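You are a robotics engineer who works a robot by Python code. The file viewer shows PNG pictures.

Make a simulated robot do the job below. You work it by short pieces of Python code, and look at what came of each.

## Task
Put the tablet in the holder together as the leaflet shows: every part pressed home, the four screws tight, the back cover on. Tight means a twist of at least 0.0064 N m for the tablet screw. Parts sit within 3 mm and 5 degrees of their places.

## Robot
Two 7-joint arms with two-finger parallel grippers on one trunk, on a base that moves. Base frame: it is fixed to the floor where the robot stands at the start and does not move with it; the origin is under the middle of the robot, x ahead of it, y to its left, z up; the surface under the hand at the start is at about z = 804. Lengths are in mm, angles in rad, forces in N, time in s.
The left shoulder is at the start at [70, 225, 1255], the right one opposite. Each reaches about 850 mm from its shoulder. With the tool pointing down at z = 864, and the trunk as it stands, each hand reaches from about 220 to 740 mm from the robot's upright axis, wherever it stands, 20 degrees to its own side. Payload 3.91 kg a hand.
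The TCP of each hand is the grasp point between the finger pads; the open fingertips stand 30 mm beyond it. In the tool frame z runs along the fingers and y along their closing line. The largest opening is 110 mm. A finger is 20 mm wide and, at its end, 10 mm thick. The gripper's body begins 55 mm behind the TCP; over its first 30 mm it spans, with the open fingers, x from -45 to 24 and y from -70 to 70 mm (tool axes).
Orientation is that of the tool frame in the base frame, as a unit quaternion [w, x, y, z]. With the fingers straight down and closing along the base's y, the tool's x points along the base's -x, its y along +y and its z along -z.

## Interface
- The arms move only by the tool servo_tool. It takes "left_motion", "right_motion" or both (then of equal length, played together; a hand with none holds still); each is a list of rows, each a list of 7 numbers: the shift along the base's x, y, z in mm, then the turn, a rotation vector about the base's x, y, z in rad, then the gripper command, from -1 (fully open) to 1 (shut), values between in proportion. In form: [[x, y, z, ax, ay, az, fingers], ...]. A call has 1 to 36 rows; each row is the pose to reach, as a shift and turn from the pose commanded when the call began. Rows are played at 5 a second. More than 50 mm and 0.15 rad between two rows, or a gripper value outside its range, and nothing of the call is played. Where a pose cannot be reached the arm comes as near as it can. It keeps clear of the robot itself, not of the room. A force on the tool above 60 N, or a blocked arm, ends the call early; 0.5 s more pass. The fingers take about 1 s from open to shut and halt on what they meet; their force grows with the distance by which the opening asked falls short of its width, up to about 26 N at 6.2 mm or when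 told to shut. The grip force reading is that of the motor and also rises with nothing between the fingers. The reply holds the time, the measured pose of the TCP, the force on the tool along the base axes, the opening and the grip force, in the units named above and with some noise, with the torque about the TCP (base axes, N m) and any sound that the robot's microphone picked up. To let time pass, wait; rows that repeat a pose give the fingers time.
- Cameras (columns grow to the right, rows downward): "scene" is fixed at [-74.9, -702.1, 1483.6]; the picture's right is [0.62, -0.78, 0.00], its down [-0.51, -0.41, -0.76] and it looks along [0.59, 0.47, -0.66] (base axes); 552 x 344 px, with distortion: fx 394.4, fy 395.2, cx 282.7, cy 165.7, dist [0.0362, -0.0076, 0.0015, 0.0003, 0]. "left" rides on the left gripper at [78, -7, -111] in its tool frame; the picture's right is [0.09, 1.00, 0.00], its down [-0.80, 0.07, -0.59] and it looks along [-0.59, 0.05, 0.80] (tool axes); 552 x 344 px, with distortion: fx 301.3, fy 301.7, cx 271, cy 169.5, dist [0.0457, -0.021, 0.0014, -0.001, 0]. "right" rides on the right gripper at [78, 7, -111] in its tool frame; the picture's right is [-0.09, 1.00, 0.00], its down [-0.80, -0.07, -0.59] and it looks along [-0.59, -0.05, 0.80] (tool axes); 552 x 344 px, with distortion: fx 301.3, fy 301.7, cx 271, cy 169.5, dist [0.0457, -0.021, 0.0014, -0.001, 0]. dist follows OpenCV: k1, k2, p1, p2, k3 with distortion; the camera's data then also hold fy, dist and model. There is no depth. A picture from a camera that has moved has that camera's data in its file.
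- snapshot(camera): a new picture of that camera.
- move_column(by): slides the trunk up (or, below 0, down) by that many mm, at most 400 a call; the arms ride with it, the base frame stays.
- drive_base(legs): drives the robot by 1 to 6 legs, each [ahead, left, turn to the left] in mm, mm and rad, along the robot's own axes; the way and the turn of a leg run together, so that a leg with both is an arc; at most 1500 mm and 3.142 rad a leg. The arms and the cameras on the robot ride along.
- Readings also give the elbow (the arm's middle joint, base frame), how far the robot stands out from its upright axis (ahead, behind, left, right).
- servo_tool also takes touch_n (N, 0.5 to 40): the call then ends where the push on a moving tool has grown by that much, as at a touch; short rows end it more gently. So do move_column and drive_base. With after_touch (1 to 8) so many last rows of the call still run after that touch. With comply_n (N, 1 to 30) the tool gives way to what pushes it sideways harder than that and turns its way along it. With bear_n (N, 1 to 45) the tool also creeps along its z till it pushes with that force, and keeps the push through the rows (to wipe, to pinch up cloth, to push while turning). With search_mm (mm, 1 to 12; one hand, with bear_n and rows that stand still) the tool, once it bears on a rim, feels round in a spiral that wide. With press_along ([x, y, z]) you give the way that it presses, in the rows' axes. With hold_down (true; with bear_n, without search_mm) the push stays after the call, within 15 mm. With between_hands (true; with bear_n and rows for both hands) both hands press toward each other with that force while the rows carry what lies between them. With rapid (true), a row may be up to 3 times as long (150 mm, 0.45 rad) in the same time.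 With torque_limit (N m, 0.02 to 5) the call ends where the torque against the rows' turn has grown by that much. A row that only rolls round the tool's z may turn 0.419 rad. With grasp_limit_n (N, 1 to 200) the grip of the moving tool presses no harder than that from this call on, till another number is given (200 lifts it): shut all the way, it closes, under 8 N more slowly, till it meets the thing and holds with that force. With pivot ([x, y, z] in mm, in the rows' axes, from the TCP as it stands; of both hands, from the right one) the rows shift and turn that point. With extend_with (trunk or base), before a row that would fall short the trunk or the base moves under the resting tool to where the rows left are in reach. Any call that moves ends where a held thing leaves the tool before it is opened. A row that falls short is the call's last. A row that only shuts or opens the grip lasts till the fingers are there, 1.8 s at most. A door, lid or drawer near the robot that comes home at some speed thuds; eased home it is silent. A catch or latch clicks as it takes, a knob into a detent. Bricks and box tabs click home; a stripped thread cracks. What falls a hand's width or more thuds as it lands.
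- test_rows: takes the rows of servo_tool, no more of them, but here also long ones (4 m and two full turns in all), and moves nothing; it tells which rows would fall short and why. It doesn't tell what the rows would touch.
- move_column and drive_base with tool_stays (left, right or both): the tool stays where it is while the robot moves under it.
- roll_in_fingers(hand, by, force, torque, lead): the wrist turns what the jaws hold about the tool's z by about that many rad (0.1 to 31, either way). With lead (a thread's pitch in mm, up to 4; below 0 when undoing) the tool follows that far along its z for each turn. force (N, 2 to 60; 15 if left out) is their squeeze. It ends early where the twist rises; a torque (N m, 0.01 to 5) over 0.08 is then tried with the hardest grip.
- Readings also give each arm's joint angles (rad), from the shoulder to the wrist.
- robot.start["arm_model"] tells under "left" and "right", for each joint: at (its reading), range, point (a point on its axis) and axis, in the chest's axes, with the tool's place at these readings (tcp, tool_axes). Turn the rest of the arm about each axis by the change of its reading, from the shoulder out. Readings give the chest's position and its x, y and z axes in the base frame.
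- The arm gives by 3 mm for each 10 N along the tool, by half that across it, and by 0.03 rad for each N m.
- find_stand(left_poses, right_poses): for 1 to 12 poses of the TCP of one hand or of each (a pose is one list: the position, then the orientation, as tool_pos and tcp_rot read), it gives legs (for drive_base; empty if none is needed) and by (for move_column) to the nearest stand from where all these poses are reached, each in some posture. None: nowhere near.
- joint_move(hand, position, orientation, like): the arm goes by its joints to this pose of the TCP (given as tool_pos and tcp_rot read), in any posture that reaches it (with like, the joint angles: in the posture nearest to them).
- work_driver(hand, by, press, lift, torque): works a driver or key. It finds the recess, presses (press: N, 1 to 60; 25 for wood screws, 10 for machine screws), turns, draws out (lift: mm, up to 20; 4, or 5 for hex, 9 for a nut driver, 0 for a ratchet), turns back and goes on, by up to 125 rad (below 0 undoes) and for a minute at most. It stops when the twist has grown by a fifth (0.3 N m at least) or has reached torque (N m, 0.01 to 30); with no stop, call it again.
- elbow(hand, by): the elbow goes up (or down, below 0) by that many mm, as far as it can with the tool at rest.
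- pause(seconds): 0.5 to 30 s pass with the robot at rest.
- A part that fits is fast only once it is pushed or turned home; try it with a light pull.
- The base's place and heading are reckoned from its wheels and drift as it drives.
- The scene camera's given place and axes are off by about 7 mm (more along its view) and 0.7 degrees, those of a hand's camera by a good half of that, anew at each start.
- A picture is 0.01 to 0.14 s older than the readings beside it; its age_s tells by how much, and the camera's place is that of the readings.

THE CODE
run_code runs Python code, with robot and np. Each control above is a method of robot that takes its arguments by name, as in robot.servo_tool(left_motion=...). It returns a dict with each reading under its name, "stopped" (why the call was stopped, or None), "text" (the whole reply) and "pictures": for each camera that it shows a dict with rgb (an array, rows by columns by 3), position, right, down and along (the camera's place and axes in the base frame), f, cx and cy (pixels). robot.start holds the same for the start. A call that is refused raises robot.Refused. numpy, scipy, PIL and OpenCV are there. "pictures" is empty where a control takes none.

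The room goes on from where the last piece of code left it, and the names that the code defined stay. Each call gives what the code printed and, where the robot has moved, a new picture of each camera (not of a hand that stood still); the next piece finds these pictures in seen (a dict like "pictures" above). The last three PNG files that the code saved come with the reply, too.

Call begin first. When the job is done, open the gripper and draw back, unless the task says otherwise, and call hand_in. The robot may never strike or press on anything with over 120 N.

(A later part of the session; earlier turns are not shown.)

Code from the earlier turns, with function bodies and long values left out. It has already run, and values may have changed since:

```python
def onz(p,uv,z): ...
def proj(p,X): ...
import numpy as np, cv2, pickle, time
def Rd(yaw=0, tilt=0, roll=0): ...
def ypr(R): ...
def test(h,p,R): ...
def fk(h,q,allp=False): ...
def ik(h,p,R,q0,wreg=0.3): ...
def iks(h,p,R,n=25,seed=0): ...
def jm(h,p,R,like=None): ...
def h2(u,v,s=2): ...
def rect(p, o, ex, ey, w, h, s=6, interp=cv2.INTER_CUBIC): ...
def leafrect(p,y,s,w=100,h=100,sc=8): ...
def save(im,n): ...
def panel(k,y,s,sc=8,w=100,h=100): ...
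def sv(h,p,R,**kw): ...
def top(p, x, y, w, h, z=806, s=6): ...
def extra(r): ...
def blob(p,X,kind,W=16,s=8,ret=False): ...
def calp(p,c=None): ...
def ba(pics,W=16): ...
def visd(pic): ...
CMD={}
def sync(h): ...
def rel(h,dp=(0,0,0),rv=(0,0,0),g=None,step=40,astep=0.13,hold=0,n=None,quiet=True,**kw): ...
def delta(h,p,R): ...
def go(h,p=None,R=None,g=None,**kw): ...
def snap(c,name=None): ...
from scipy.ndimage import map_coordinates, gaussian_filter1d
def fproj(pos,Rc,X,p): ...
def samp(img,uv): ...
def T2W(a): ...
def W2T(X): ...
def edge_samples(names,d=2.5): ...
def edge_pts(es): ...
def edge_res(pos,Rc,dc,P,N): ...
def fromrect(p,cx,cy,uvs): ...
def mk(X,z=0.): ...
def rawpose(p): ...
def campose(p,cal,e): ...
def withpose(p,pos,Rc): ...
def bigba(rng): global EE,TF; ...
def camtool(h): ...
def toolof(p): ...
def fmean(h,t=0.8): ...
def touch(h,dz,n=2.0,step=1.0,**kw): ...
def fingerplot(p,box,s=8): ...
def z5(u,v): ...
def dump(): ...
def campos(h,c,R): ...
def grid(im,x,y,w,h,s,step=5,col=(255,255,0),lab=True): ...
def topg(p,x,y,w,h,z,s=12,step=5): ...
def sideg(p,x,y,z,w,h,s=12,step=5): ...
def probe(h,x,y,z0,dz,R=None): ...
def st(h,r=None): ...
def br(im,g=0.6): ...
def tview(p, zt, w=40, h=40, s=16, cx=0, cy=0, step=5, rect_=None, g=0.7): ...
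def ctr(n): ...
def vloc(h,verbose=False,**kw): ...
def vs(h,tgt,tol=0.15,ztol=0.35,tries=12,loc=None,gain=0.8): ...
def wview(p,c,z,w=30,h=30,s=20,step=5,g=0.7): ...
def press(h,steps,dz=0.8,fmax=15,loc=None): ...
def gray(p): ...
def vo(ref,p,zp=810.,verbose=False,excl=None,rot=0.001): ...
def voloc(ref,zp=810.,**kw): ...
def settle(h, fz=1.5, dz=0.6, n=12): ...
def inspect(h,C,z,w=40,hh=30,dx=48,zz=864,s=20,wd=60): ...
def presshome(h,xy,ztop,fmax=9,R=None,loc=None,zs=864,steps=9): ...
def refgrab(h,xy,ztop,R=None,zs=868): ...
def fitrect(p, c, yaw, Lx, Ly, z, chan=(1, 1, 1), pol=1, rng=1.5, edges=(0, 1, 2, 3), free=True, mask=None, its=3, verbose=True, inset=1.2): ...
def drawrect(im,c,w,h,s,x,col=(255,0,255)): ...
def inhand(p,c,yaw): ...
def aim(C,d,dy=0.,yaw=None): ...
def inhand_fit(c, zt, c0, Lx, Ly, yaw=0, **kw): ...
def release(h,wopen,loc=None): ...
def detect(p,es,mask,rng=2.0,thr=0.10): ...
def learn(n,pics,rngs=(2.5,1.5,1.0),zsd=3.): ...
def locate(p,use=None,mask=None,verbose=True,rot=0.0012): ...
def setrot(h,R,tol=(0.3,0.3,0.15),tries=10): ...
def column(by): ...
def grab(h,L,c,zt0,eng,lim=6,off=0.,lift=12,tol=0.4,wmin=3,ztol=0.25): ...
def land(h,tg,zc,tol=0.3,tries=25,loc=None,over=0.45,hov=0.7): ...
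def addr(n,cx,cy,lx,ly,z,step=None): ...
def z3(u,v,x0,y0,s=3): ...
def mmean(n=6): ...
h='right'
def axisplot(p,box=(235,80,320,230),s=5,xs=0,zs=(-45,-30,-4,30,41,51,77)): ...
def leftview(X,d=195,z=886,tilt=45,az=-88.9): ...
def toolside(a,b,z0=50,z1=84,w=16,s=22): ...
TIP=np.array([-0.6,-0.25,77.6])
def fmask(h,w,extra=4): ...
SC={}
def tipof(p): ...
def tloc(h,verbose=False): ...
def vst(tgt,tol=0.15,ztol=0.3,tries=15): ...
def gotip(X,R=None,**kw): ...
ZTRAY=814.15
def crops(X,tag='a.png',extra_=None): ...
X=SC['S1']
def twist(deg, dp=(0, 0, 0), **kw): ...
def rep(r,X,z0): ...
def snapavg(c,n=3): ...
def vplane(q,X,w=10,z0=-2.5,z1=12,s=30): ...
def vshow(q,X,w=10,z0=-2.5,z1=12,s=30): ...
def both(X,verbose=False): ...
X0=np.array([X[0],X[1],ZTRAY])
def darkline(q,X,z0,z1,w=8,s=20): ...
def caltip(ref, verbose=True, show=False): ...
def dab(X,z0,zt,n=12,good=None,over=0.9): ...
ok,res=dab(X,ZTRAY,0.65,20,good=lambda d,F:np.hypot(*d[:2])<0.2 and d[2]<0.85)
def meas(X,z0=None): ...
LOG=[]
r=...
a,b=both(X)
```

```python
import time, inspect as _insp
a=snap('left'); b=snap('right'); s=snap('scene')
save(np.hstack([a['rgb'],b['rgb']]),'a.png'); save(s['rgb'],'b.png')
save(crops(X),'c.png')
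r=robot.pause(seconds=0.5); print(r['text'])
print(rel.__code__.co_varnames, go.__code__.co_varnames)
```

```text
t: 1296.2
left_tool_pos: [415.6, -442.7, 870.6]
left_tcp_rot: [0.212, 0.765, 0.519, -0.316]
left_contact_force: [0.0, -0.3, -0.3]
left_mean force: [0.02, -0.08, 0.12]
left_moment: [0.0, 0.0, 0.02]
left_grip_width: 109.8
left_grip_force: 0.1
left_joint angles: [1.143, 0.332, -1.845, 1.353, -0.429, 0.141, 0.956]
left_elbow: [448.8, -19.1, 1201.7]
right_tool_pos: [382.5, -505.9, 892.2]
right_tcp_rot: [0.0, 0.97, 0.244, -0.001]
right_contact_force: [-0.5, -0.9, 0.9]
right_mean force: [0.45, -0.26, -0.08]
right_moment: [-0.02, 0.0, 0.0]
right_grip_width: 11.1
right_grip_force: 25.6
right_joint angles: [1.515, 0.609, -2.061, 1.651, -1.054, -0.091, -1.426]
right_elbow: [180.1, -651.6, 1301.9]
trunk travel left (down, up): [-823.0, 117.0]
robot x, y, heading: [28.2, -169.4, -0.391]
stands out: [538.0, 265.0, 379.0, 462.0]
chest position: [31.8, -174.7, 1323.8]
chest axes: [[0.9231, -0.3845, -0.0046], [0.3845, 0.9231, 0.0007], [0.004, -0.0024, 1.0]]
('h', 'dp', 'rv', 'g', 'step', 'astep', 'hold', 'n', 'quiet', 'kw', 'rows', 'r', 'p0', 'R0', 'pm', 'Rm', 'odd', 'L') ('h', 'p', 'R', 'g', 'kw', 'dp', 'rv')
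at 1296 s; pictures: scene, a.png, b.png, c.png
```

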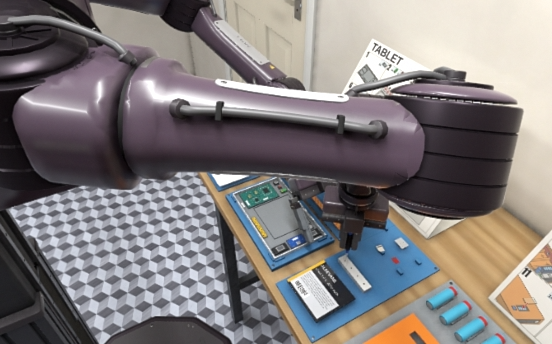

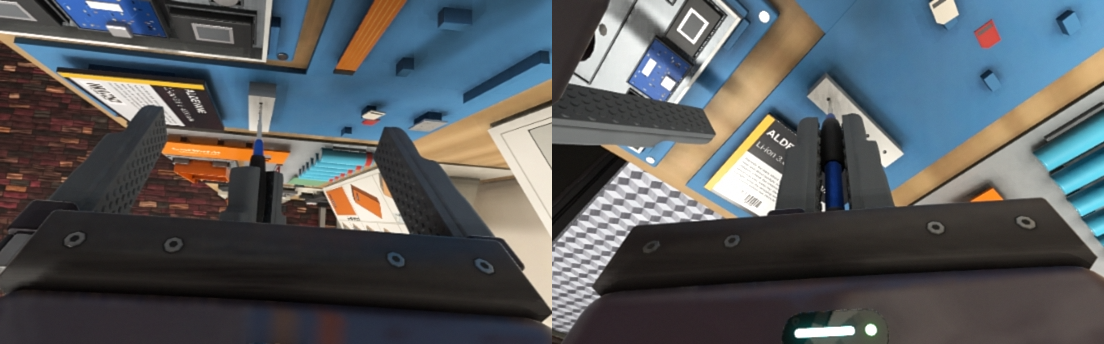

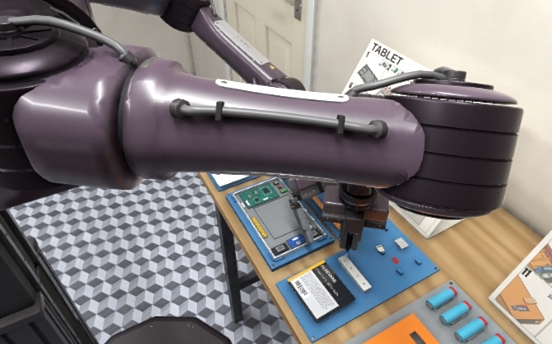

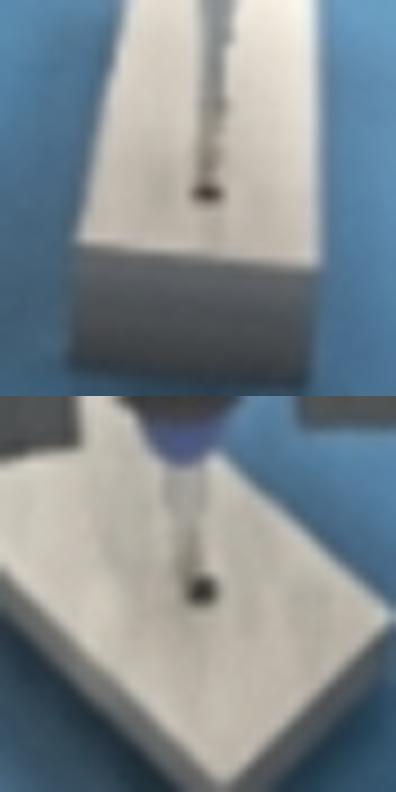

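```python
rel('right',(0,0,4),hold=1)
R=Rd(181); gotip(np.array([X[0]+5,X[1]-4,ZTRAY+5]),R,hold=1)
setrot('right',R)
caltip(X,show=True)
caltip(X,show=True)
p=snap('right'); save(axisplot(p),'a.png')
```

```text
rot err [-0.21 -0.03  0.03] tries 0
  vst 1 tip [ 534.95 -176.42  816.3 ] err [ 0.59 -0.09 -0.05]
    left shaft 0.57 78 ref 0.31 75
    right shaft -0.14 76 ref 0.35 102
  TIP [-1.61  0.19 77.  ] change [-0.25  0.47]
  vst 0 tip [ 534.71 -176.9   816.31] err [ 0.35 -0.57 -0.04]
    left shaft 0.3 77 ref 0.29 75
    right shaft 0.36 76 ref 0.35 104
  TIP [-1.62  0.19 77.  ] change [-0.01 -0.  ]
at 1299 s; pictures: scene, right, b.png, a.png
```

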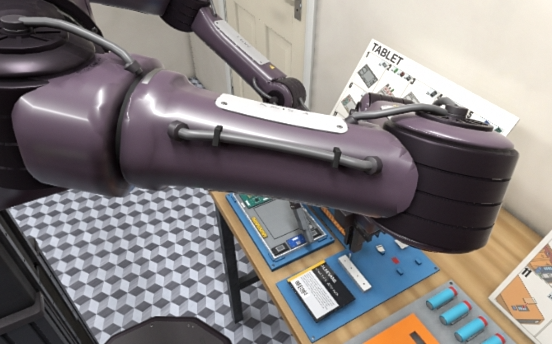

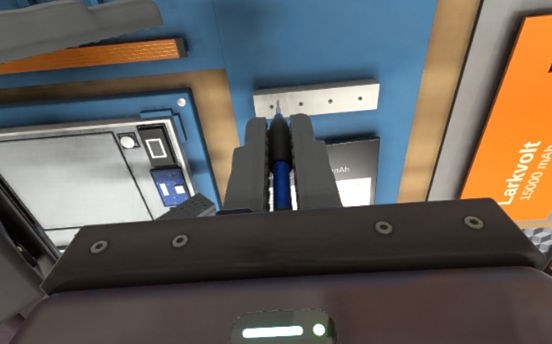

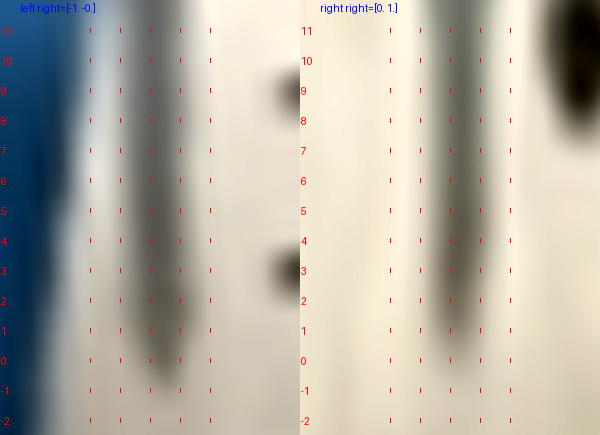

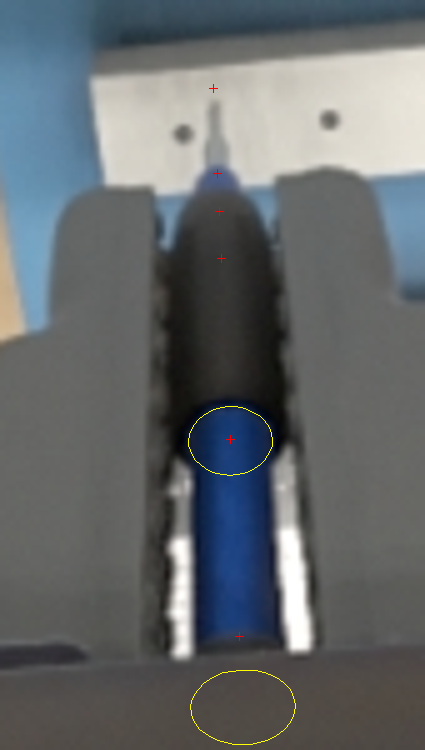

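```python
rel('right',(0,0,60))
go('right',(540,-260,1040),Rd(181))
rel('left',(0,30,100))
print(CMD['left'])
for sx in (1,-1):
    z=np.array([0,-1,0.]); x=np.array([sx,0,0.]); R=np.c_[x,np.cross(z,x),z]
    P=np.array([540,-60,960.])-R@np.array([63,-7,-66.])
    print(sx,P); print(test('left',P,R))
```

```text
[array([536.85, -71.55, 968.79]), array([[-0.01,  1.  ,  0.01],
       [ 0.71,  0.02, -0.71],
       [-0.71,  0.  , -0.71]])]
1 [ 477. -126.  967.]
every row is in reach
{'stopped': None, 'text': 'every row is in reach', 'every row is in reach': '', 'pictures': {}}
-1 [ 603. -126.  953.]
every row is in reach
{'stopped': None, 'text': 'every row is in reach', 'every row is in reach': '', 'pictures': {}}
at 1303 s; pictures: scene, right, left
```

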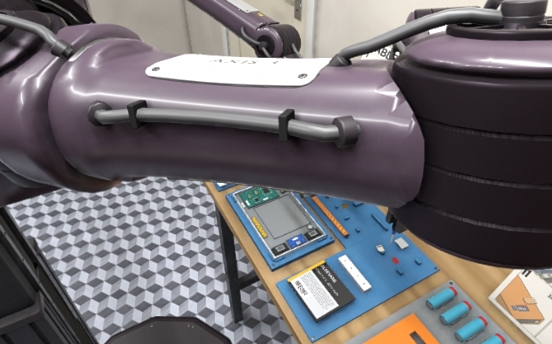

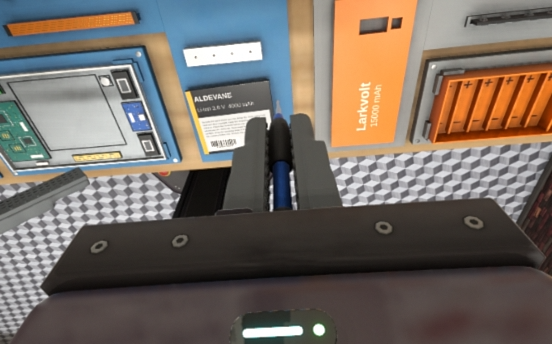

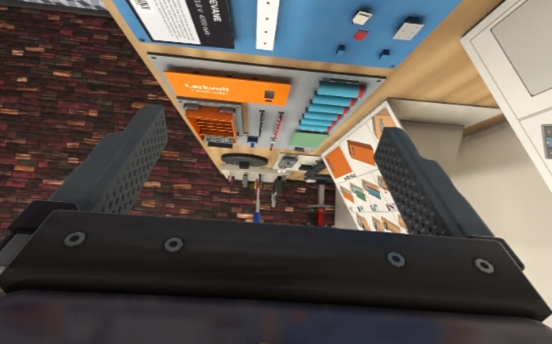

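```python
z=np.array([0,-1,0.]); x=np.array([-1,0,0.]); RLc=np.c_[x,np.cross(z,x),z]
PLc=np.array([540,-60,960.])-RLc@np.array([63,-7,-66.])
go('left',PLc,RLc,hold=1)
gotip(np.array([520,-190,975.]),Rd(181))
r=gotip(np.array([525,-95,975.]),Rd(181),touch_n=3)
st('right'); st('left')
```

```text
right t 1311.8 p [ 524.9  -95.3 1051.8] ypr [-179.3    0.2    0. ] F [ 0.3  0.6 -0.7] M [-0.02  0.05 -0.02] w 11.1 gf 25.7 q5,7 -1.21 -0.234
left t 1311.8 p [ 601.8 -125.1  954.3] ypr [ -0.5  -0.2 -90.4] F [-0.  -0.2  0. ] M [ 0.01 -0.02  0.02] w 109.8 gf 0.0 q5,7 -0.569 1.983
at 1312 s; pictures: scene, right, left
```

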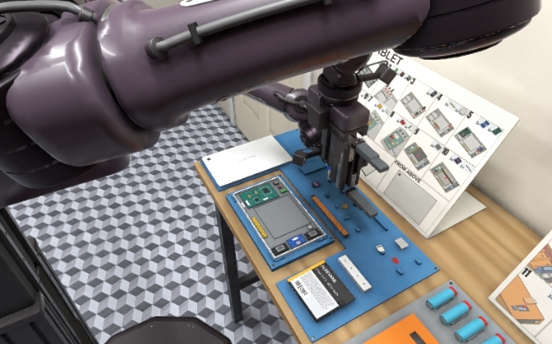

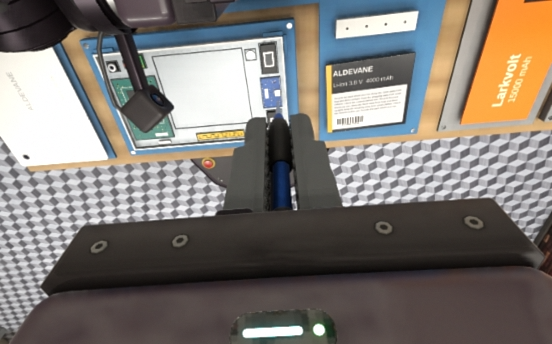

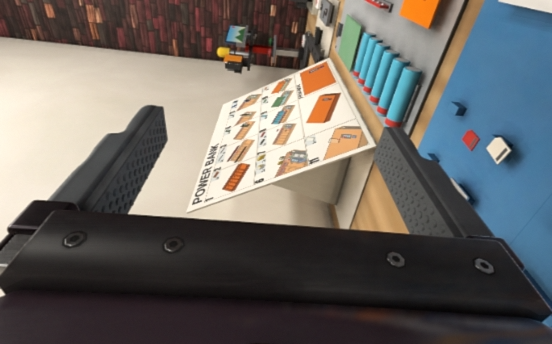

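```python
r=gotip(np.array([537,-58,972.]),Rd(181),touch_n=3,hold=1)
a=snapavg('left',4); b=snap('right'); T=tipof(b); u=proj(a,T); print(u,T,a['position'])
def tipcrop(a,u,w=40,s=8):
    u=np.round(u).astype(int); im=a['rgb'][max(u[1]-w//2,0):u[1]+w//2,u[0]-w:u[0]+w]
    return cv2.resize(np.rot90(im,-1).copy(),None,fx=s,fy=s,interpolation=cv2.INTER_CUBIC)
save(tipcrop(a,u),'a.png')
```

```text
[189.37  40.28] [535.08 -58.63 972.21] [524.26 -16.94 962.37]
at 1314 s; pictures: scene, right, a.png
```

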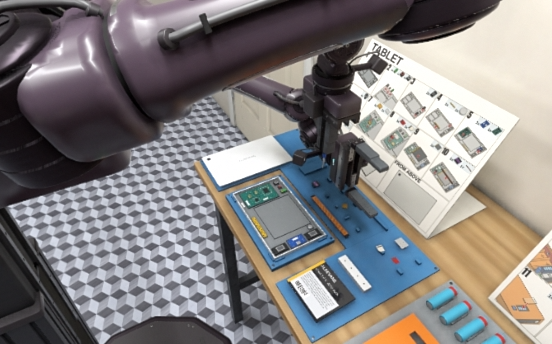

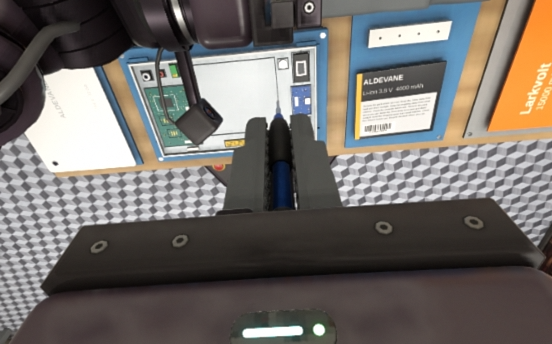

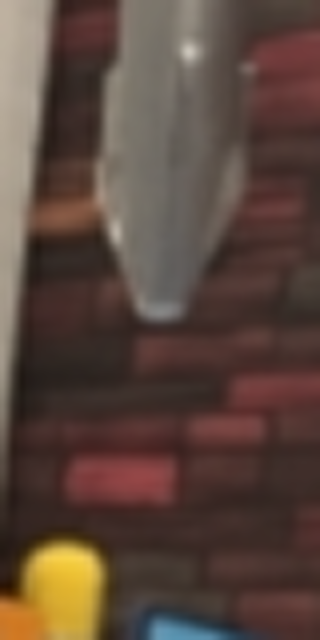

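```python
def rayof(a,u,v):
    d=a['along']+np.array(a['right'])*(u-a['cx'])/a['f']+np.array(a['down'])*(v-a['cy'])/a['f']; return d/np.linalg.norm(d)
Tc=a['position']+rayof(a,130,100)*32; print(Tc, RLc.T@(Tc-PLc))
def tipview(a,T,w=5,z0=-1.5,z1=6,s=50):
    v=T-a['position']; v/=np.linalg.norm(v); ex=np.cross(v,[0,0,1.]); ex/=np.linalg.norm(ex); up_=np.cross(ex,v)
    return rect(a,T-ex*w/2+up_*z1,ex,-up_,w,z1-z0,s),v
out=[]
for yw in (181,196,211,226,241,256):
    r=gotip(Tc,Rd(yw),touch_n=3,hold=1)
    a=snapavg('left',4); b=snap('right'); T=tipof(b); im,v=tipview(a,T,w=7,z0=-3,z1=7,s=30); out.append(im); print(yw,T,np.degrees(np.arctan2(v[1],v[0])),np.degrees(np.arcsin(v[2])))
save(np.hstack(out),'a.png')
```

```text
[537.05 -43.61 974.59] [ 65.95 -21.59 -82.39]
181 [535.24 -44.9  975.81] -68.7453008718063 24.092094915940155
196 [535.11 -45.19 976.38] -68.98552271179221 24.84119197711117
211 [535.12 -42.42 974.93] -66.70865614642477 24.467087618143825
226 [536.02 -43.48 975.32] -66.1195733316327 23.73136421700593
241 [534.63 -44.21 975.02] -69.36285170423406 23.3566660513609
256 [534.88 -44.34 974.84] -68.8080887271311 22.849387140882634
at 1321 s; pictures: scene, right, a.png
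```

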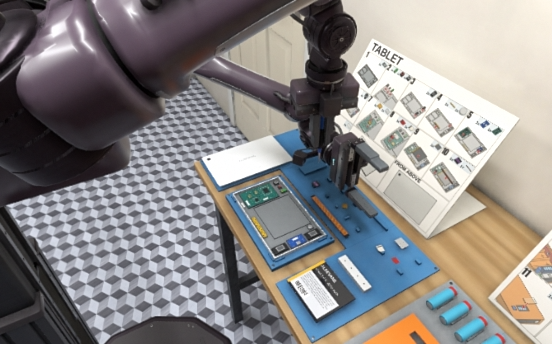

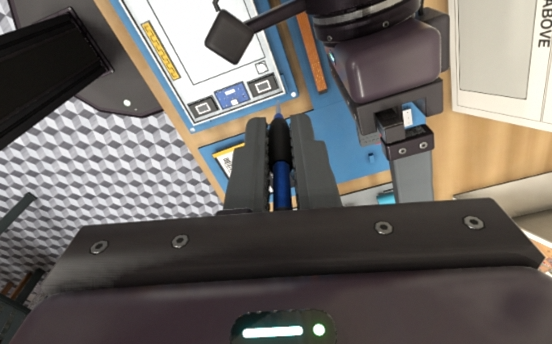

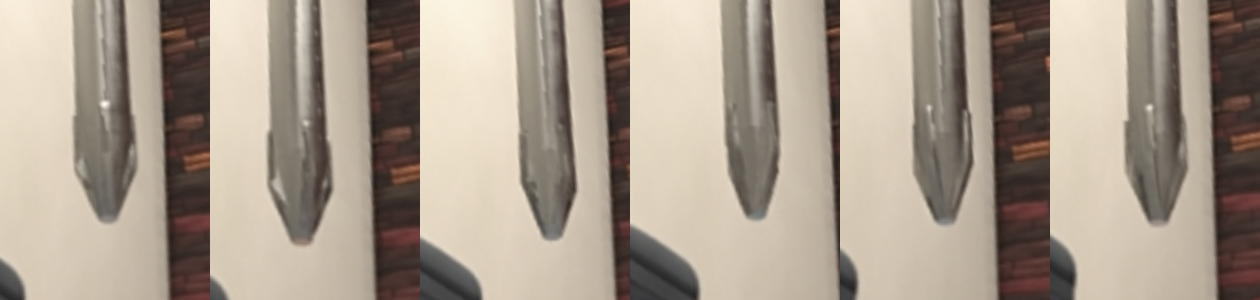

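```python
gotip(Tc+[-12,-40,0],Rd(256),touch_n=3)
gotip(np.array([480,-330,1000.]),Rd(181))
RLs=Rd(-88.9,53)
go('left',(540,-200,950),RLs,g=1)
def lowest(P,R): return min((P+R@np.array([x,y,30]))[2] for x in (-10,10) for y in (-10,10))
S2=SC['S2']
c=np.array([S2[0]-1,S2[1]+52,843.]); P=campos('left',c,RLs); print(P,lowest(P,RLs))
go('left',P+[0,0,25],RLs); r=go('left',P,RLs,touch_n=3,hold=1); st('left')
a=snapavg('left',4); print(a['position'],[proj(a,SC[k]) for k in SC]); save(cv2.resize(a['rgb'][:172,140:420][::-1,::-1],None,fx=4,fy=4,interpolation=cv2.INTER_CUBIC),'a.png')
```

```text
[ 540.2  -273.1   840.28] 814.2370594395437
left t 1331.7 p [ 539.5 -271.6  842. ] ypr [-88.6  52.9  -0.7] F [-0.3  0.5  0.2] M [ 0.03 -0.01  0.02] w 0.0 gf 18.9 q5,7 -0.276 0.981
[ 528.91 -140.02  845.41] [array([ 279.81, -117.6 ]), array([270.52,  -6.22]), array([266.36,  43.44]), array([264.  ,  71.45])]
at 1332 s; pictures: scene, right, left, a.png
```

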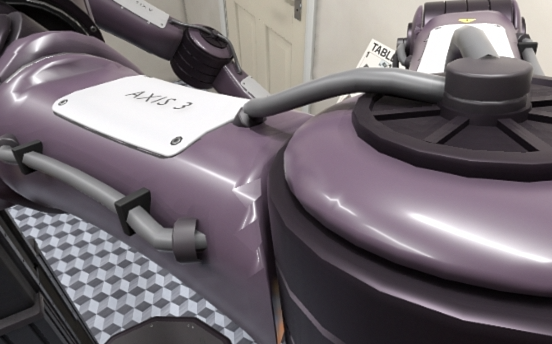

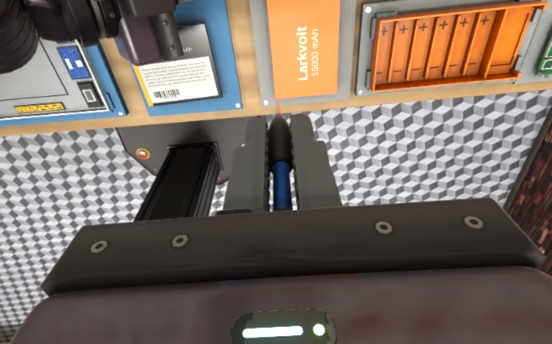

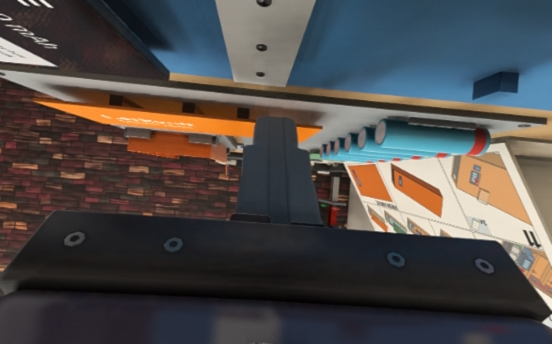

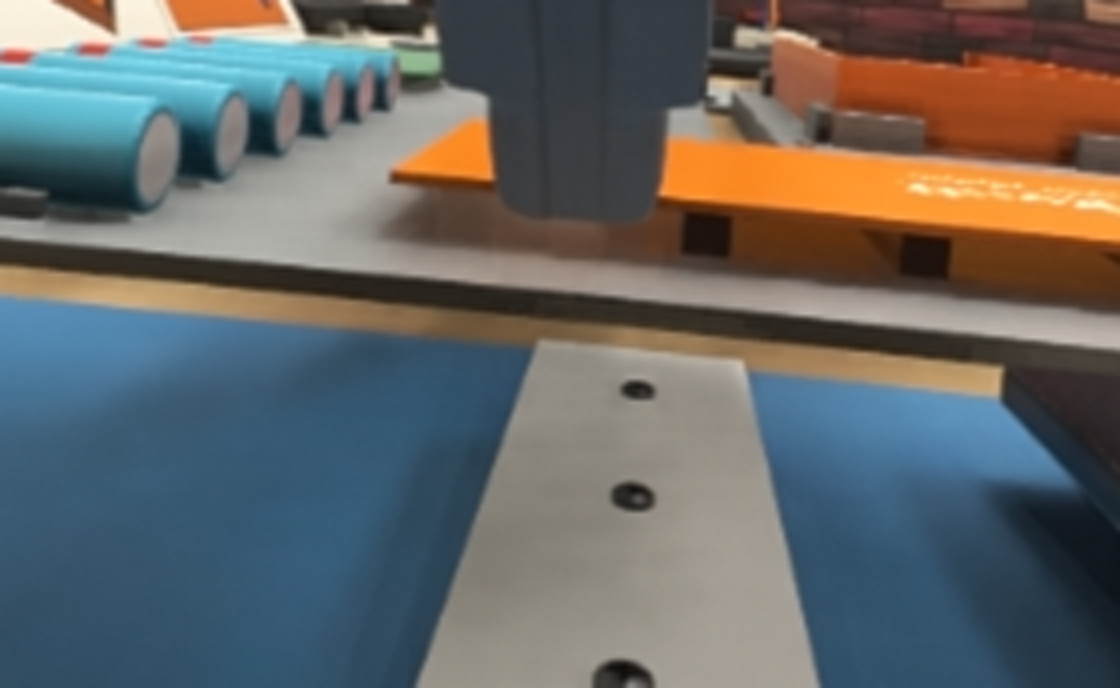

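```python
def headc(a,u0):
    u0=np.round(u0).astype(int); v0=max(u0[1]-16,0); g=a['rgb'][v0:u0[1]+16,u0[0]-20:u0[0]+20].astype(float).mean(2)
    bg=np.median(g); w=np.clip((bg*0.85-g)/(bg*0.35),0,1); yy,xx=np.mgrid[:g.shape[0],:g.shape[1]]
    return np.array([(w*xx).sum()/w.sum()+u0[0]-20,(w*yy).sum()/w.sum()+v0])
def sr(h,Xs,n=8,s=16,hw=11,jit=0.3):
    acc=[]
    for i in range(n):
        rel(h,np.r_[np.random.randn(2)*jit*0,0],hold=0)
        for k in range(2):
            a=snap(h); c=headc(a,proj(a,Xs)+[-4,6])
            M=np.array([[-1/s,0,c[0]+hw],[0,-1/s,c[1]+hw]])
            acc.append(cv2.warpAffine(a['rgb'].astype(np.float32),M,(2*hw*s,2*hw*s),flags=cv2.INTER_LANCZOS4|cv2.WARP_INVERSE_MAP,borderMode=cv2.BORDER_REPLICATE))
    m=np.mean(acc,0); m=m+1.0*(m-cv2.GaussianBlur(m,(0,0),s*0.9))
    return (np.clip(m/140,0,1)**0.6*255).astype(np.uint8)
out=[]
for k in ('S2','S1','S3'):
    S=SC[k]; c=np.array([S[0]-1,S[1]+54,841.5]); P=campos('left',c,RLs)
    if k=='S1': P[2]+=1
    r=go('left',P,RLs,touch_n=3,hold=1); out.append(sr('left',S)); st('left')
save(np.hstack(out),'a.png')
```

```text
left t 1334.7 p [ 540.5 -270.2  840.9] ypr [-88.7  52.8  -0.7] F [ 0.2  0.1 -0.6] M [ 0.    0.   -0.01] w 0.0 gf 19.1 q5,7 -0.274 0.979
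left t 1338.3 p [ 538.  -251.8  840.9] ypr [-88.7  52.8  -0.7] F [-0.9  1.6  0.4] M [ 0.01  0.02 -0.02] w 0.0 gf 19.0 q5,7 -0.276 0.967
   >> left hand out of reach, approached as far as the arm can: row 1 (row 1: the arm would meet the robot's body; short by 15.0 mm and 0.0 rad)
Traceback (most recent call last):
  File "code120", line 19, in <module>
    r=go('left',P,RLs,touch_n=3,hold=1); out.append(sr('left',S)); st('left')
RuntimeError: out of reach
at 1339 s; pictures: scene, left
```

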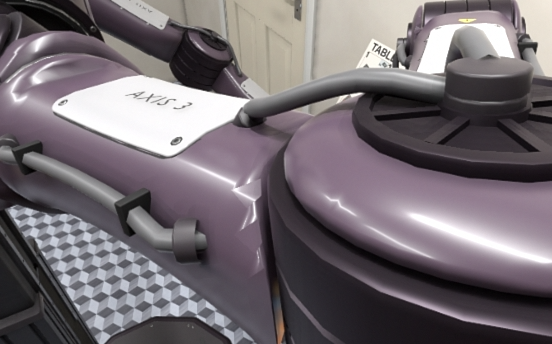

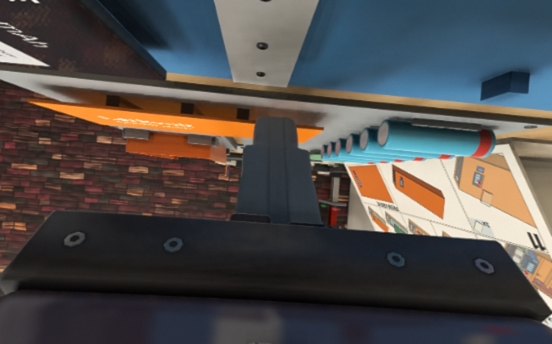

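```python
sync('left'); rel('left',(0,5,8)); save(cv2.resize(np.hstack(out),None,fx=1.5,fy=1.5),'a.png')
```

```text
at 1341 s; pictures: scene, left, a.png
```

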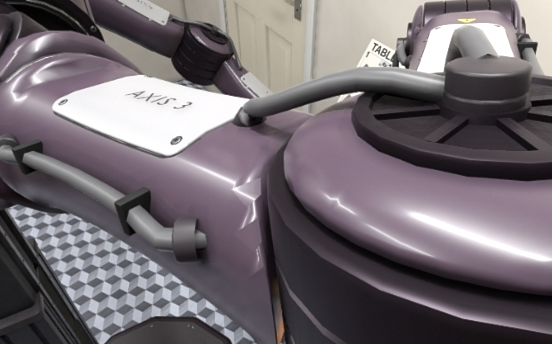

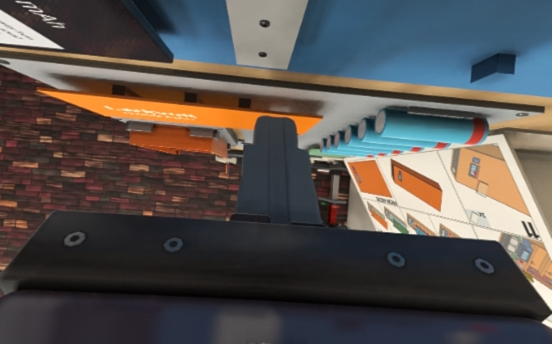

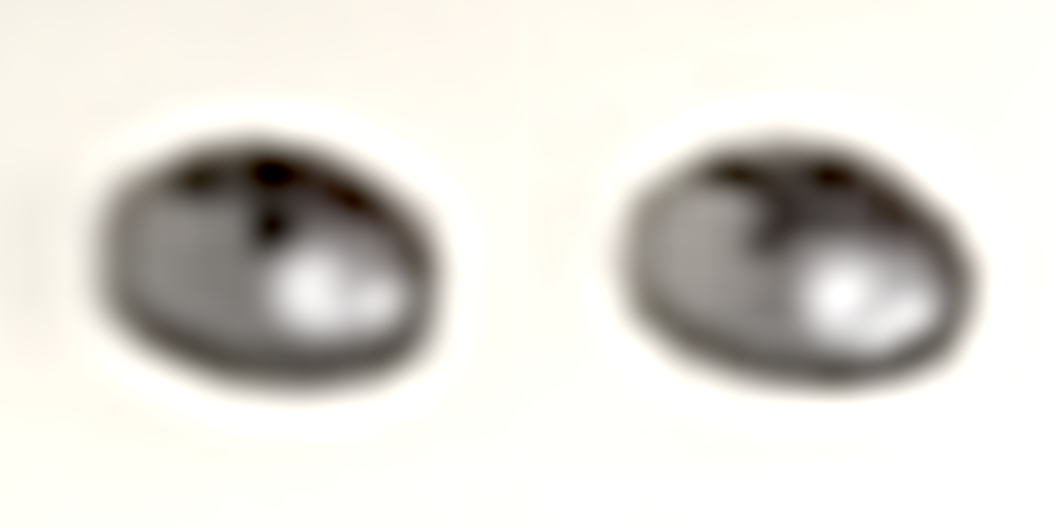

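```python
X=SC['S2'].copy()
rel('left',(0,20,50)); P,R=leftview(X,d=185,z=880,tilt=47); go('left',P+[0,0,20],R,g=-1); go('left',P,R,touch_n=4)
R=Rd(156); gotip(np.array([X[0]+5,X[1]-4,ZTRAY+80]),R); gotip(np.array([X[0]+5,X[1]-4,ZTRAY+6]),R,hold=1,touch_n=4)
setrot('right',R)
caltip(X,show=True); caltip(X,show=True)
```

```text
rot err [ 0.13 -0.14  0.32] tries 9
  vst 1 tip [ 534.37 -196.78  816.7 ] err [-0.37 -0.54  0.35]
  locate nx,ny 32 5 med 0.033 e [ 0.78 -0.67 -0.74] [ 0.01 -0.02  0.01] tcp [ 537.68 -138.53  862.89] vs cmd [ 0.05  0.59 -0.5 ]
    left shaft 0.23 61 ref 0.01 75
    right shaft 0.33 41 ref 0.38 100
  TIP [-1.84  0.23 77.  ] change [-0.22  0.04]
  vst 0 tip [ 534.16 -196.73  816.7 ] err [-0.59 -0.48  0.35]
  locate nx,ny 32 5 med 0.031 e [ 0.77 -0.64 -0.74] [ 0.01 -0.03  0.  ] tcp [ 537.67 -138.5   862.89] vs cmd [ 0.04  0.63 -0.5 ]
    left shaft 0.01 59 ref 0.01 71
    right shaft 0.41 35 ref 0.36 97
  TIP [-1.86  0.18 77.  ] change [-0.02 -0.05]
at 1356 s; pictures: scene, right, left, b.png
```

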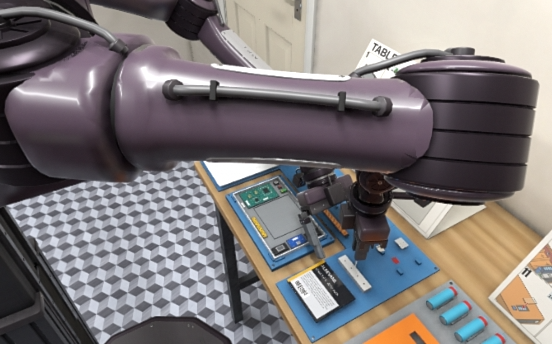

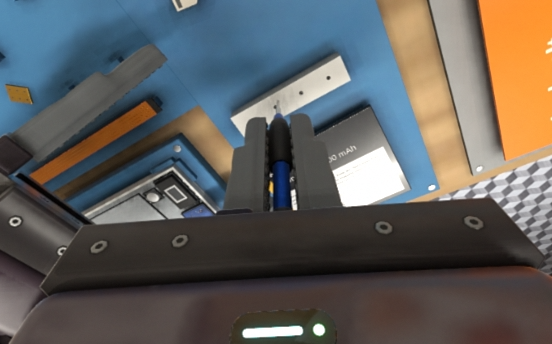

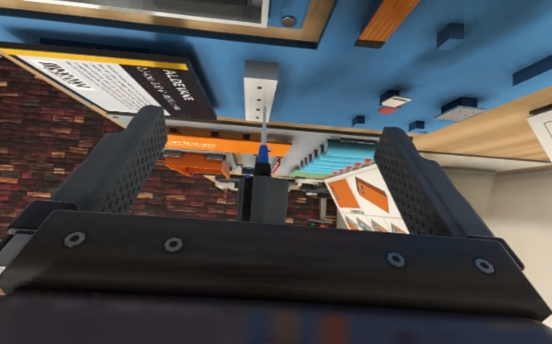

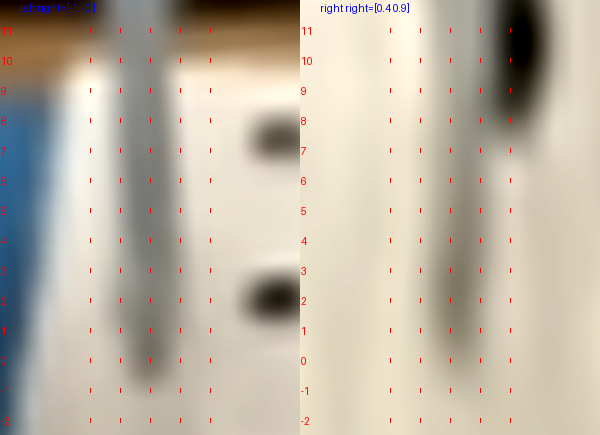

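```python
vst([X[0],X[1],ZTRAY+2.0],0.4,0.4)
ok,res=dab(X,ZTRAY,0.7,n=8,good=lambda d,F: np.hypot(d[0],d[1])<0.25 and F[2]>1.2,over=0.9)
d,t,a,b=meas(X); print(ok,d,t)
im1=np.hstack([vshow(a,np.r_[X[:2],ZTRAY]),vshow(b,np.r_[X[:2],ZTRAY])])
r=rel('right',(0,0,7),hold=1); extra(r)
a,b=both(X); im2=np.hstack([vshow(a,np.r_[X[:2],ZTRAY]),vshow(b,np.r_[X[:2],ZTRAY])])
save(np.hstack([im1,im2]),'a.png')
```

```text
vst 6 tip [ 529.69 -192.63  815.79] err [-0.05 -0.39 -0.36]
   tip-X [0.16 0.22 0.66] F [-0.6  0.4  0.3] yaw 156.0
   tip-X [0.14 1.   0.63] F [0.4 0.5 0.2] yaw 156.0
   tip-X [-0.09  0.17  0.64] F [-0.4 -0.1  0.7] yaw 156.0
   tip-X [0.13 0.51 0.56] F [0.  0.2 1.2] yaw 156.0
   tip-X [-0.49  0.29  0.61] F [-0.1 -0.1  0.3] yaw 156.0
   tip-X [ 0.01 -0.37  0.48] F [-0.1 -0.1  2.2] yaw 156.0
   tip-X [0.13 0.13 0.42] F [ 0.2 -0.4  2.5] yaw 156.0
  locate nx,ny 32 5 med 0.03 e [ 0.8  -0.59 -0.71] [ 0.01 -0.03  0.  ] tcp [ 537.65 -138.26  863.03] vs cmd [ 0.03  0.86 -0.36]
True [0.39 0.59] [0.14 0.13 0.43]
  locate nx,ny 32 5 med 0.029 e [ 0.81 -0.57 -0.73] [ 0.01 -0.03  0.  ] tcp [ 537.6  -138.47  863.01] vs cmd [-0.03  0.65 -0.37]
at 1371 s; pictures: scene, right, a.png
```

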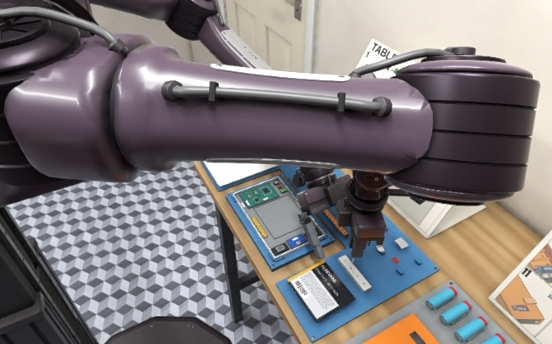

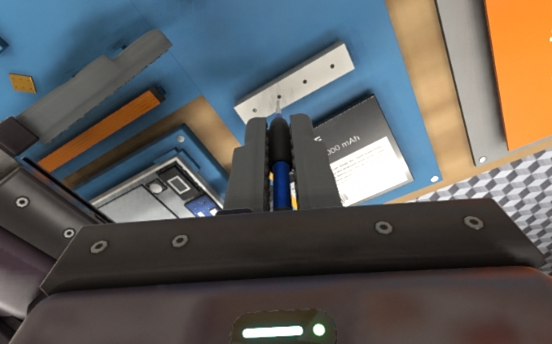

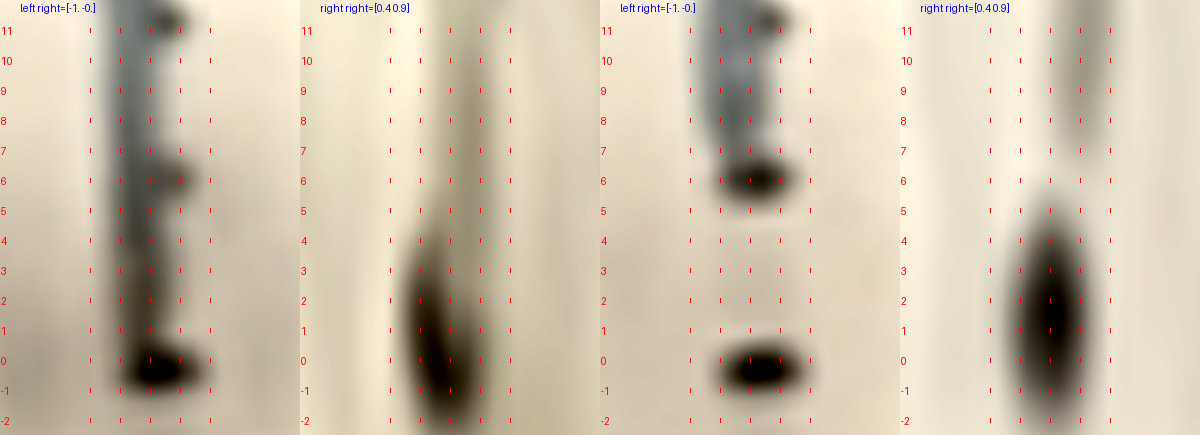

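```python
from scipy.optimize import least_squares
def blob(p,u0,r=4.5,it=3):
    g=p['rgb'].astype(float).mean(2); u=np.array(u0,float)
    for i in range(it):
        x0,y0=int(round(u[0])),int(round(u[1])); R_=int(r)+3
        if y0-R_<0 or x0-R_<0 or y0+R_>343 or x0+R_>551: return None,0
        yy,xx=np.mgrid[y0-R_:y0+R_+1,x0-R_:x0+R_+1]; G=g[y0-R_:y0+R_+1,x0-R_:x0+R_+1]; rr=np.hypot(xx-u[0],yy-u[1])
        ring=(rr>r)&(rr<r+2); bg=np.median(G[ring]); w=np.maximum(bg*0.96-G,0)*np.clip(r+.5-rr,0,1)
        if w.sum()<20: return None,0
        u=np.array([(w*xx).sum(),(w*yy).sum()])/w.sum()
    return u,(w.sum()/bg if G[ring].std()<0.07*bg else 0)
HZ={k:ZTRAY+0.4 for k in SC}
def bloc(p,skip=(),zsig=0.5,verbose=False):
    p=locate(p); P=[];U=[]
    for k in SC:
        if k in skip: continue
        Xw=np.r_[SC[k][:2],HZ[k]]; u,m=blob(p,proj(p,Xw),r=4)
        if m>0.5: P.append(Xw);U.append(u)
    def f(x):
        q=dict(p); q['position']=p['position']+x; return np.r_[np.concatenate([(proj(q,a)-u)/0.06 for a,u in zip(P,U)]),x[:2]/2,x[2]/zsig]
    s=least_squares(f,np.zeros(3)); q=dict(p); q['position']=p['position']+s.x
    if verbose: print('  bloc n',len(P),'shift',s.x,'res px',s.fun[:-3]*0.06)
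    return q
P,R=leftview(X,d=185,z=880,tilt=47,az=-77); go('left',P,R,touch_n=4,hold=1)
for yw in (156,181):
    gotip(np.array([X[0],X[1],ZTRAY+8]),Rd(yw),hold=1)
    for i in range(3):
        rel('right',(0,0,0),hold=1); b=bloc(snap('right'),verbose=True); print(tipof(b)-np.r_[X[:2],ZTRAY])
a=snapavg('left'); save(crops(np.r_[X[:2],ZTRAY+5]),'a.png')
```

```text
locate nx,ny 27 19 med 0.039 e [0.3  0.26 0.95] [ 0.06 -0.01  0.07] tcp [ 531.75 -192.19  899.09] vs cmd [ 0.23  0.64 -0.06]
  bloc n 4 shift [-0.14 -0.06 -0.61] res px [ 0.06 -0.11 -0.21 -0.27 -0.02  0.23  0.16  0.12]
[-0.24  0.32  7.34]
  locate nx,ny 27 19 med 0.035 e [0.29 0.23 0.91] [ 0.06 -0.01  0.07] tcp [ 531.73 -192.21  899.06] vs cmd [ 0.22  0.62 -0.09]
  bloc n 4 shift [-0.11 -0.06 -0.55] res px [ 0.07 -0.11 -0.24 -0.27 -0.01  0.23  0.17  0.13]
[-0.24  0.31  7.37]
  locate nx,ny 27 19 med 0.028 e [0.28 0.27 0.91] [ 0.06 -0.01  0.07] tcp [ 531.72 -192.18  899.06] vs cmd [ 0.2   0.65 -0.09]
  bloc n 4 shift [-0.09 -0.07 -0.53] res px [ 0.06 -0.08 -0.22 -0.29 -0.01  0.22  0.15  0.13]
[-0.24  0.32  7.39]
  locate nx,ny 30 46 med 0.061 e [-0.12  0.15 -0.46] [ 0.02  0.03 -0.04] tcp [ 531.96 -192.28  899.32] vs cmd [ 0.37 -0.25  0.17]
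  bloc n 4 shift [-0.4  -0.09 -0.82] res px [ 0.1   0.12 -0.09 -0.28 -0.05  0.08  0.04  0.08]
[-0.25 -0.24  7.35]
  locate nx,ny 30 46 med 0.069 e [-0.13  0.15 -0.43] [ 0.03  0.04 -0.05] tcp [ 532.   -192.34  899.34] vs cmd [ 0.4  -0.31  0.19]
  bloc n 4 shift [-0.41 -0.09 -0.87] res px [ 0.11  0.07 -0.13 -0.28 -0.01  0.08  0.03  0.12]
[-0.23 -0.3   7.32]
  locate nx,ny 30 46 med 0.073 e [-0.16  0.18 -0.49] [ 0.04  0.03 -0.05] tcp [ 531.96 -192.32  899.28] vs cmd [ 0.36 -0.29  0.13]
  bloc n 4 shift [-0.43 -0.11 -0.88] res px [ 0.11  0.07 -0.12 -0.28 -0.03  0.08  0.04  0.13]
[-0.28 -0.28  7.26]
at 1377 s; pictures: scene, right, left, a.png
```

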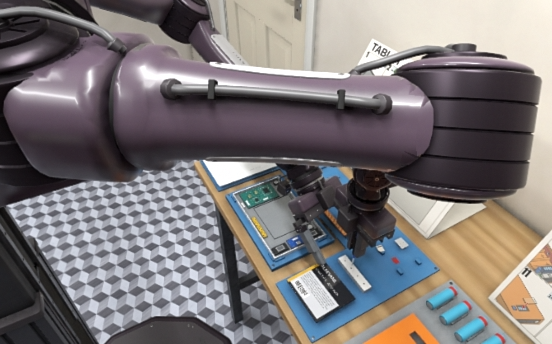

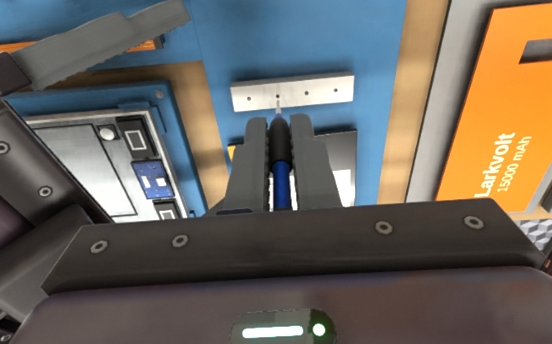

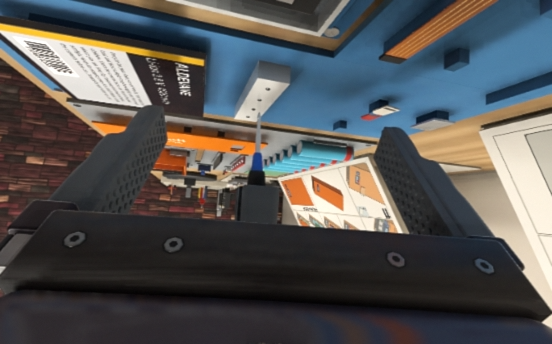

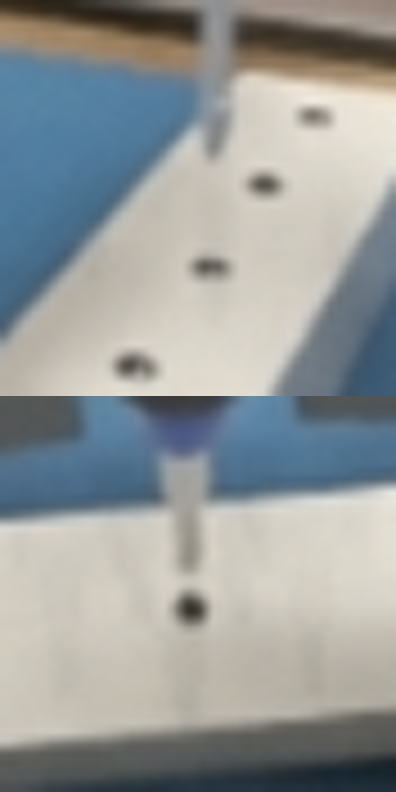

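```python
for i,k in enumerate(('S1','S2','S3','S4')): SC[k][1]=-172.23-20*i
def headupd(b,keys=('S1','S2','S3','S4')):
    for k in keys:
        u,m=blob(b,proj(b,np.r_[SC[k][:2],HZ[k]]),r=4)
        if m>0.5: SC[k][:2]=onz(b,u[0],u[1],HZ[k])[:2] if onz.__code__.co_argcount>3 else onz(b,u,HZ[k])[:2]
def shaftu(q,T,z0,z1,w=7,s=20):
    # middle between the two half-height edges of the shaft
    im,ex=vplane(q,T,w,z0,z1,s); g=im.astype(float).mean((0,2)); u=(np.arange(len(g))+.5)/s-w/2
    i=gaussian_filter1d(g,6)[30:-30].argmin()+30; lo,hi=max(i-44,0),min(i+44,len(g)-1)
    bg=np.interp(np.arange(len(g)),[lo,hi],[g[lo],g[hi]]); d=(bg-g)[lo:hi]; wgt=np.clip((d-0.2*d.max())/(0.4*d.max()),0,1)
    return (u[lo:hi]*wgt).sum()/wgt.sum(),d.max(),ex
def lalign(a,Xh,r=4.5):
    # shift the left picture so that the head Xh falls where it is seen
    u0=proj(a,Xh); u,m=blob(a,u0,r=r); q=dict(a); dep=(Xh-a['position'])@a['along']
    q['position']=a['position']-(np.array(a['right'])*(u[0]-u0[0])+np.array(a['down'])*(u[1]-u0[1]))*dep/a['f']; return q
def caltip2(k,hov=4.0,apply=True):
    Xk=np.r_[SC[k][:2],ZTRAY]; gotip(Xk+[0,0,8],hold=1); b=bloc(snapavg('right')); headupd(b); T=tipof(b)
    ur,dr,exr=shaftu(b,T,1.5,7)
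    gotip(Xk+[0,0,hov],hold=1); b=bloc(snapavg('right'),skip=(k,)); T=tipof(b)
    a=lalign(locate(snapavg('left')),np.r_[SC[k][:2],ZTRAY+.35]); ul,dl,exl=shaftu(a,T,1.0,3.5)
    d=np.linalg.solve([exr[:2],exl[:2]],[ur,ul]); dt=toolof(b)[1].T@np.r_[d,0]
    print('  right',round(ur,2),round(dr),'left',round(ul,2),round(dl),'TIP',TIP[:2]+dt[:2],'head',SC[k][:2])
    if apply: TIP[:2]+=dt[:2]
    return a,b,T
for yw in (181,156,211,181,156):
    gotip(np.array([X[0],X[1],ZTRAY+8]),Rd(yw),hold=1); a,b,T=caltip2('S2')
save(np.hstack([vshow(a,T,z0=-6),vshow(b,T,z0=-6)]),'a.png'); print(SC)
```

```text
locate nx,ny 30 46 med 0.066 e [-0.1   0.1  -0.45] [ 0.03  0.04 -0.04] tcp [ 531.98 -192.3   899.32] vs cmd [ 0.38 -0.28  0.17]
  locate nx,ny 26 44 med 0.087 e [ 0.79  0.35 -0.01] [ 0.06  0.05 -0.07] tcp [ 531.42 -191.96  895.25] vs cmd [-0.18  0.06  0.1 ]
  locate nx,ny 17 3 med 0.07 e [1.19 0.61 0.44] [-0.04 -0.01  0.06] tcp [ 526.34 -138.07  863.09] vs cmd [-0.17  0.56 -0.29]
  right 0.25 68 left -0.2 60 TIP [-1.71 -0.07] head [ 529.51 -192.28]
  locate nx,ny 26 24 med 0.054 e [1.05 0.4  0.77] [ 0.04 -0.01  0.  ] tcp [ 531.32 -193.19  898.95] vs cmd [ 0.28 -0.15 -0.2 ]
  locate nx,ny 26 21 med 0.042 e [ 1.16 -0.49  0.38] [ 0.04 -0.02  0.07] tcp [ 530.52 -193.13  894.73] vs cmd [-0.53 -0.09 -0.42]
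  locate nx,ny 17 3 med 0.035 e [1.23 0.62 0.43] [-0.04 -0.01  0.06] tcp [ 526.28 -138.1   863.08] vs cmd [-0.22  0.54 -0.3 ]
  right 0.02 45 left -0.37 48 TIP [-1.26 -0.08] head [ 529.49 -192.27]
  locate nx,ny 28 28 med 0.061 e [ 0.92 -0.06  0.79] [ 0.02  0.01 -0.05] tcp [ 530.98 -191.95  899.23] vs cmd [ 0.38 -0.26  0.08]
  locate nx,ny 28 35 med 0.062 e [0.2  0.11 0.86] [ 0.01  0.03 -0.07] tcp [ 530.82 -191.99  894.87] vs cmd [ 0.22 -0.3  -0.28]
  locate nx,ny 17 4 med 0.029 e [1.18 0.62 0.43] [-0.04 -0.02  0.06] tcp [ 526.33 -138.06  863.08] vs cmd [-0.18  0.58 -0.3 ]
  right -0.09 52 left 0.27 40 TIP [-1.57 -0.  ] head [ 529.53 -192.3 ]
  locate nx,ny 33 48 med 0.074 e [0.04 0.47 1.27] [0.04 0.02 0.01] tcp [ 530.94 -192.85  898.98] vs cmd [-0.16 -0.58 -0.17]
  locate nx,ny 24 45 med 0.08 e [1.84 0.67 0.9 ] [ 0.05  0.03 -0.06] tcp [ 531.24 -192.1   895.88] vs cmd [0.14 0.18 0.73]
  locate nx,ny 16 4 med 0.036 e [1.14 0.58 0.47] [-0.04 -0.02  0.06] tcp [ 526.29 -138.11  863.12] vs cmd [-0.21  0.53 -0.26]
  right 0.05 64 left 0.08 61 TIP [-1.66 -0.06] head [ 529.54 -192.29]
  locate nx,ny 28 25 med 0.034 e [2.15 1.26 0.44] [ 0.06 -0.02  0.04] tcp [ 531.33 -192.61  899.52] vs cmd [0.3  0.41 0.37]
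  locate nx,ny 27 20 med 0.049 e [0.4  0.26 1.24] [ 0.05 -0.01  0.04] tcp [ 530.95 -192.41  895.39] vs cmd [-0.08  0.61  0.24]
  locate nx,ny 17 3 med 0.049 e [1.22 0.62 0.43] [-0.04 -0.02  0.06] tcp [ 526.39 -138.05  863.07] vs cmd [-0.12  0.59 -0.31]
  right 0.03 55 left -0.21 37 TIP [-1.42 -0.08] head [ 529.53 -192.31]
{'S1': array([ 529.34, -172.14,  814.47]), 'S2': array([ 529.53, -192.31,  814.47]), 'S3': array([ 530.23, -212.29,  814.47]), 'S4': array([ 530.63, -232.16,  814.47])}
at 1390 s; pictures: scene, right, a.png
```

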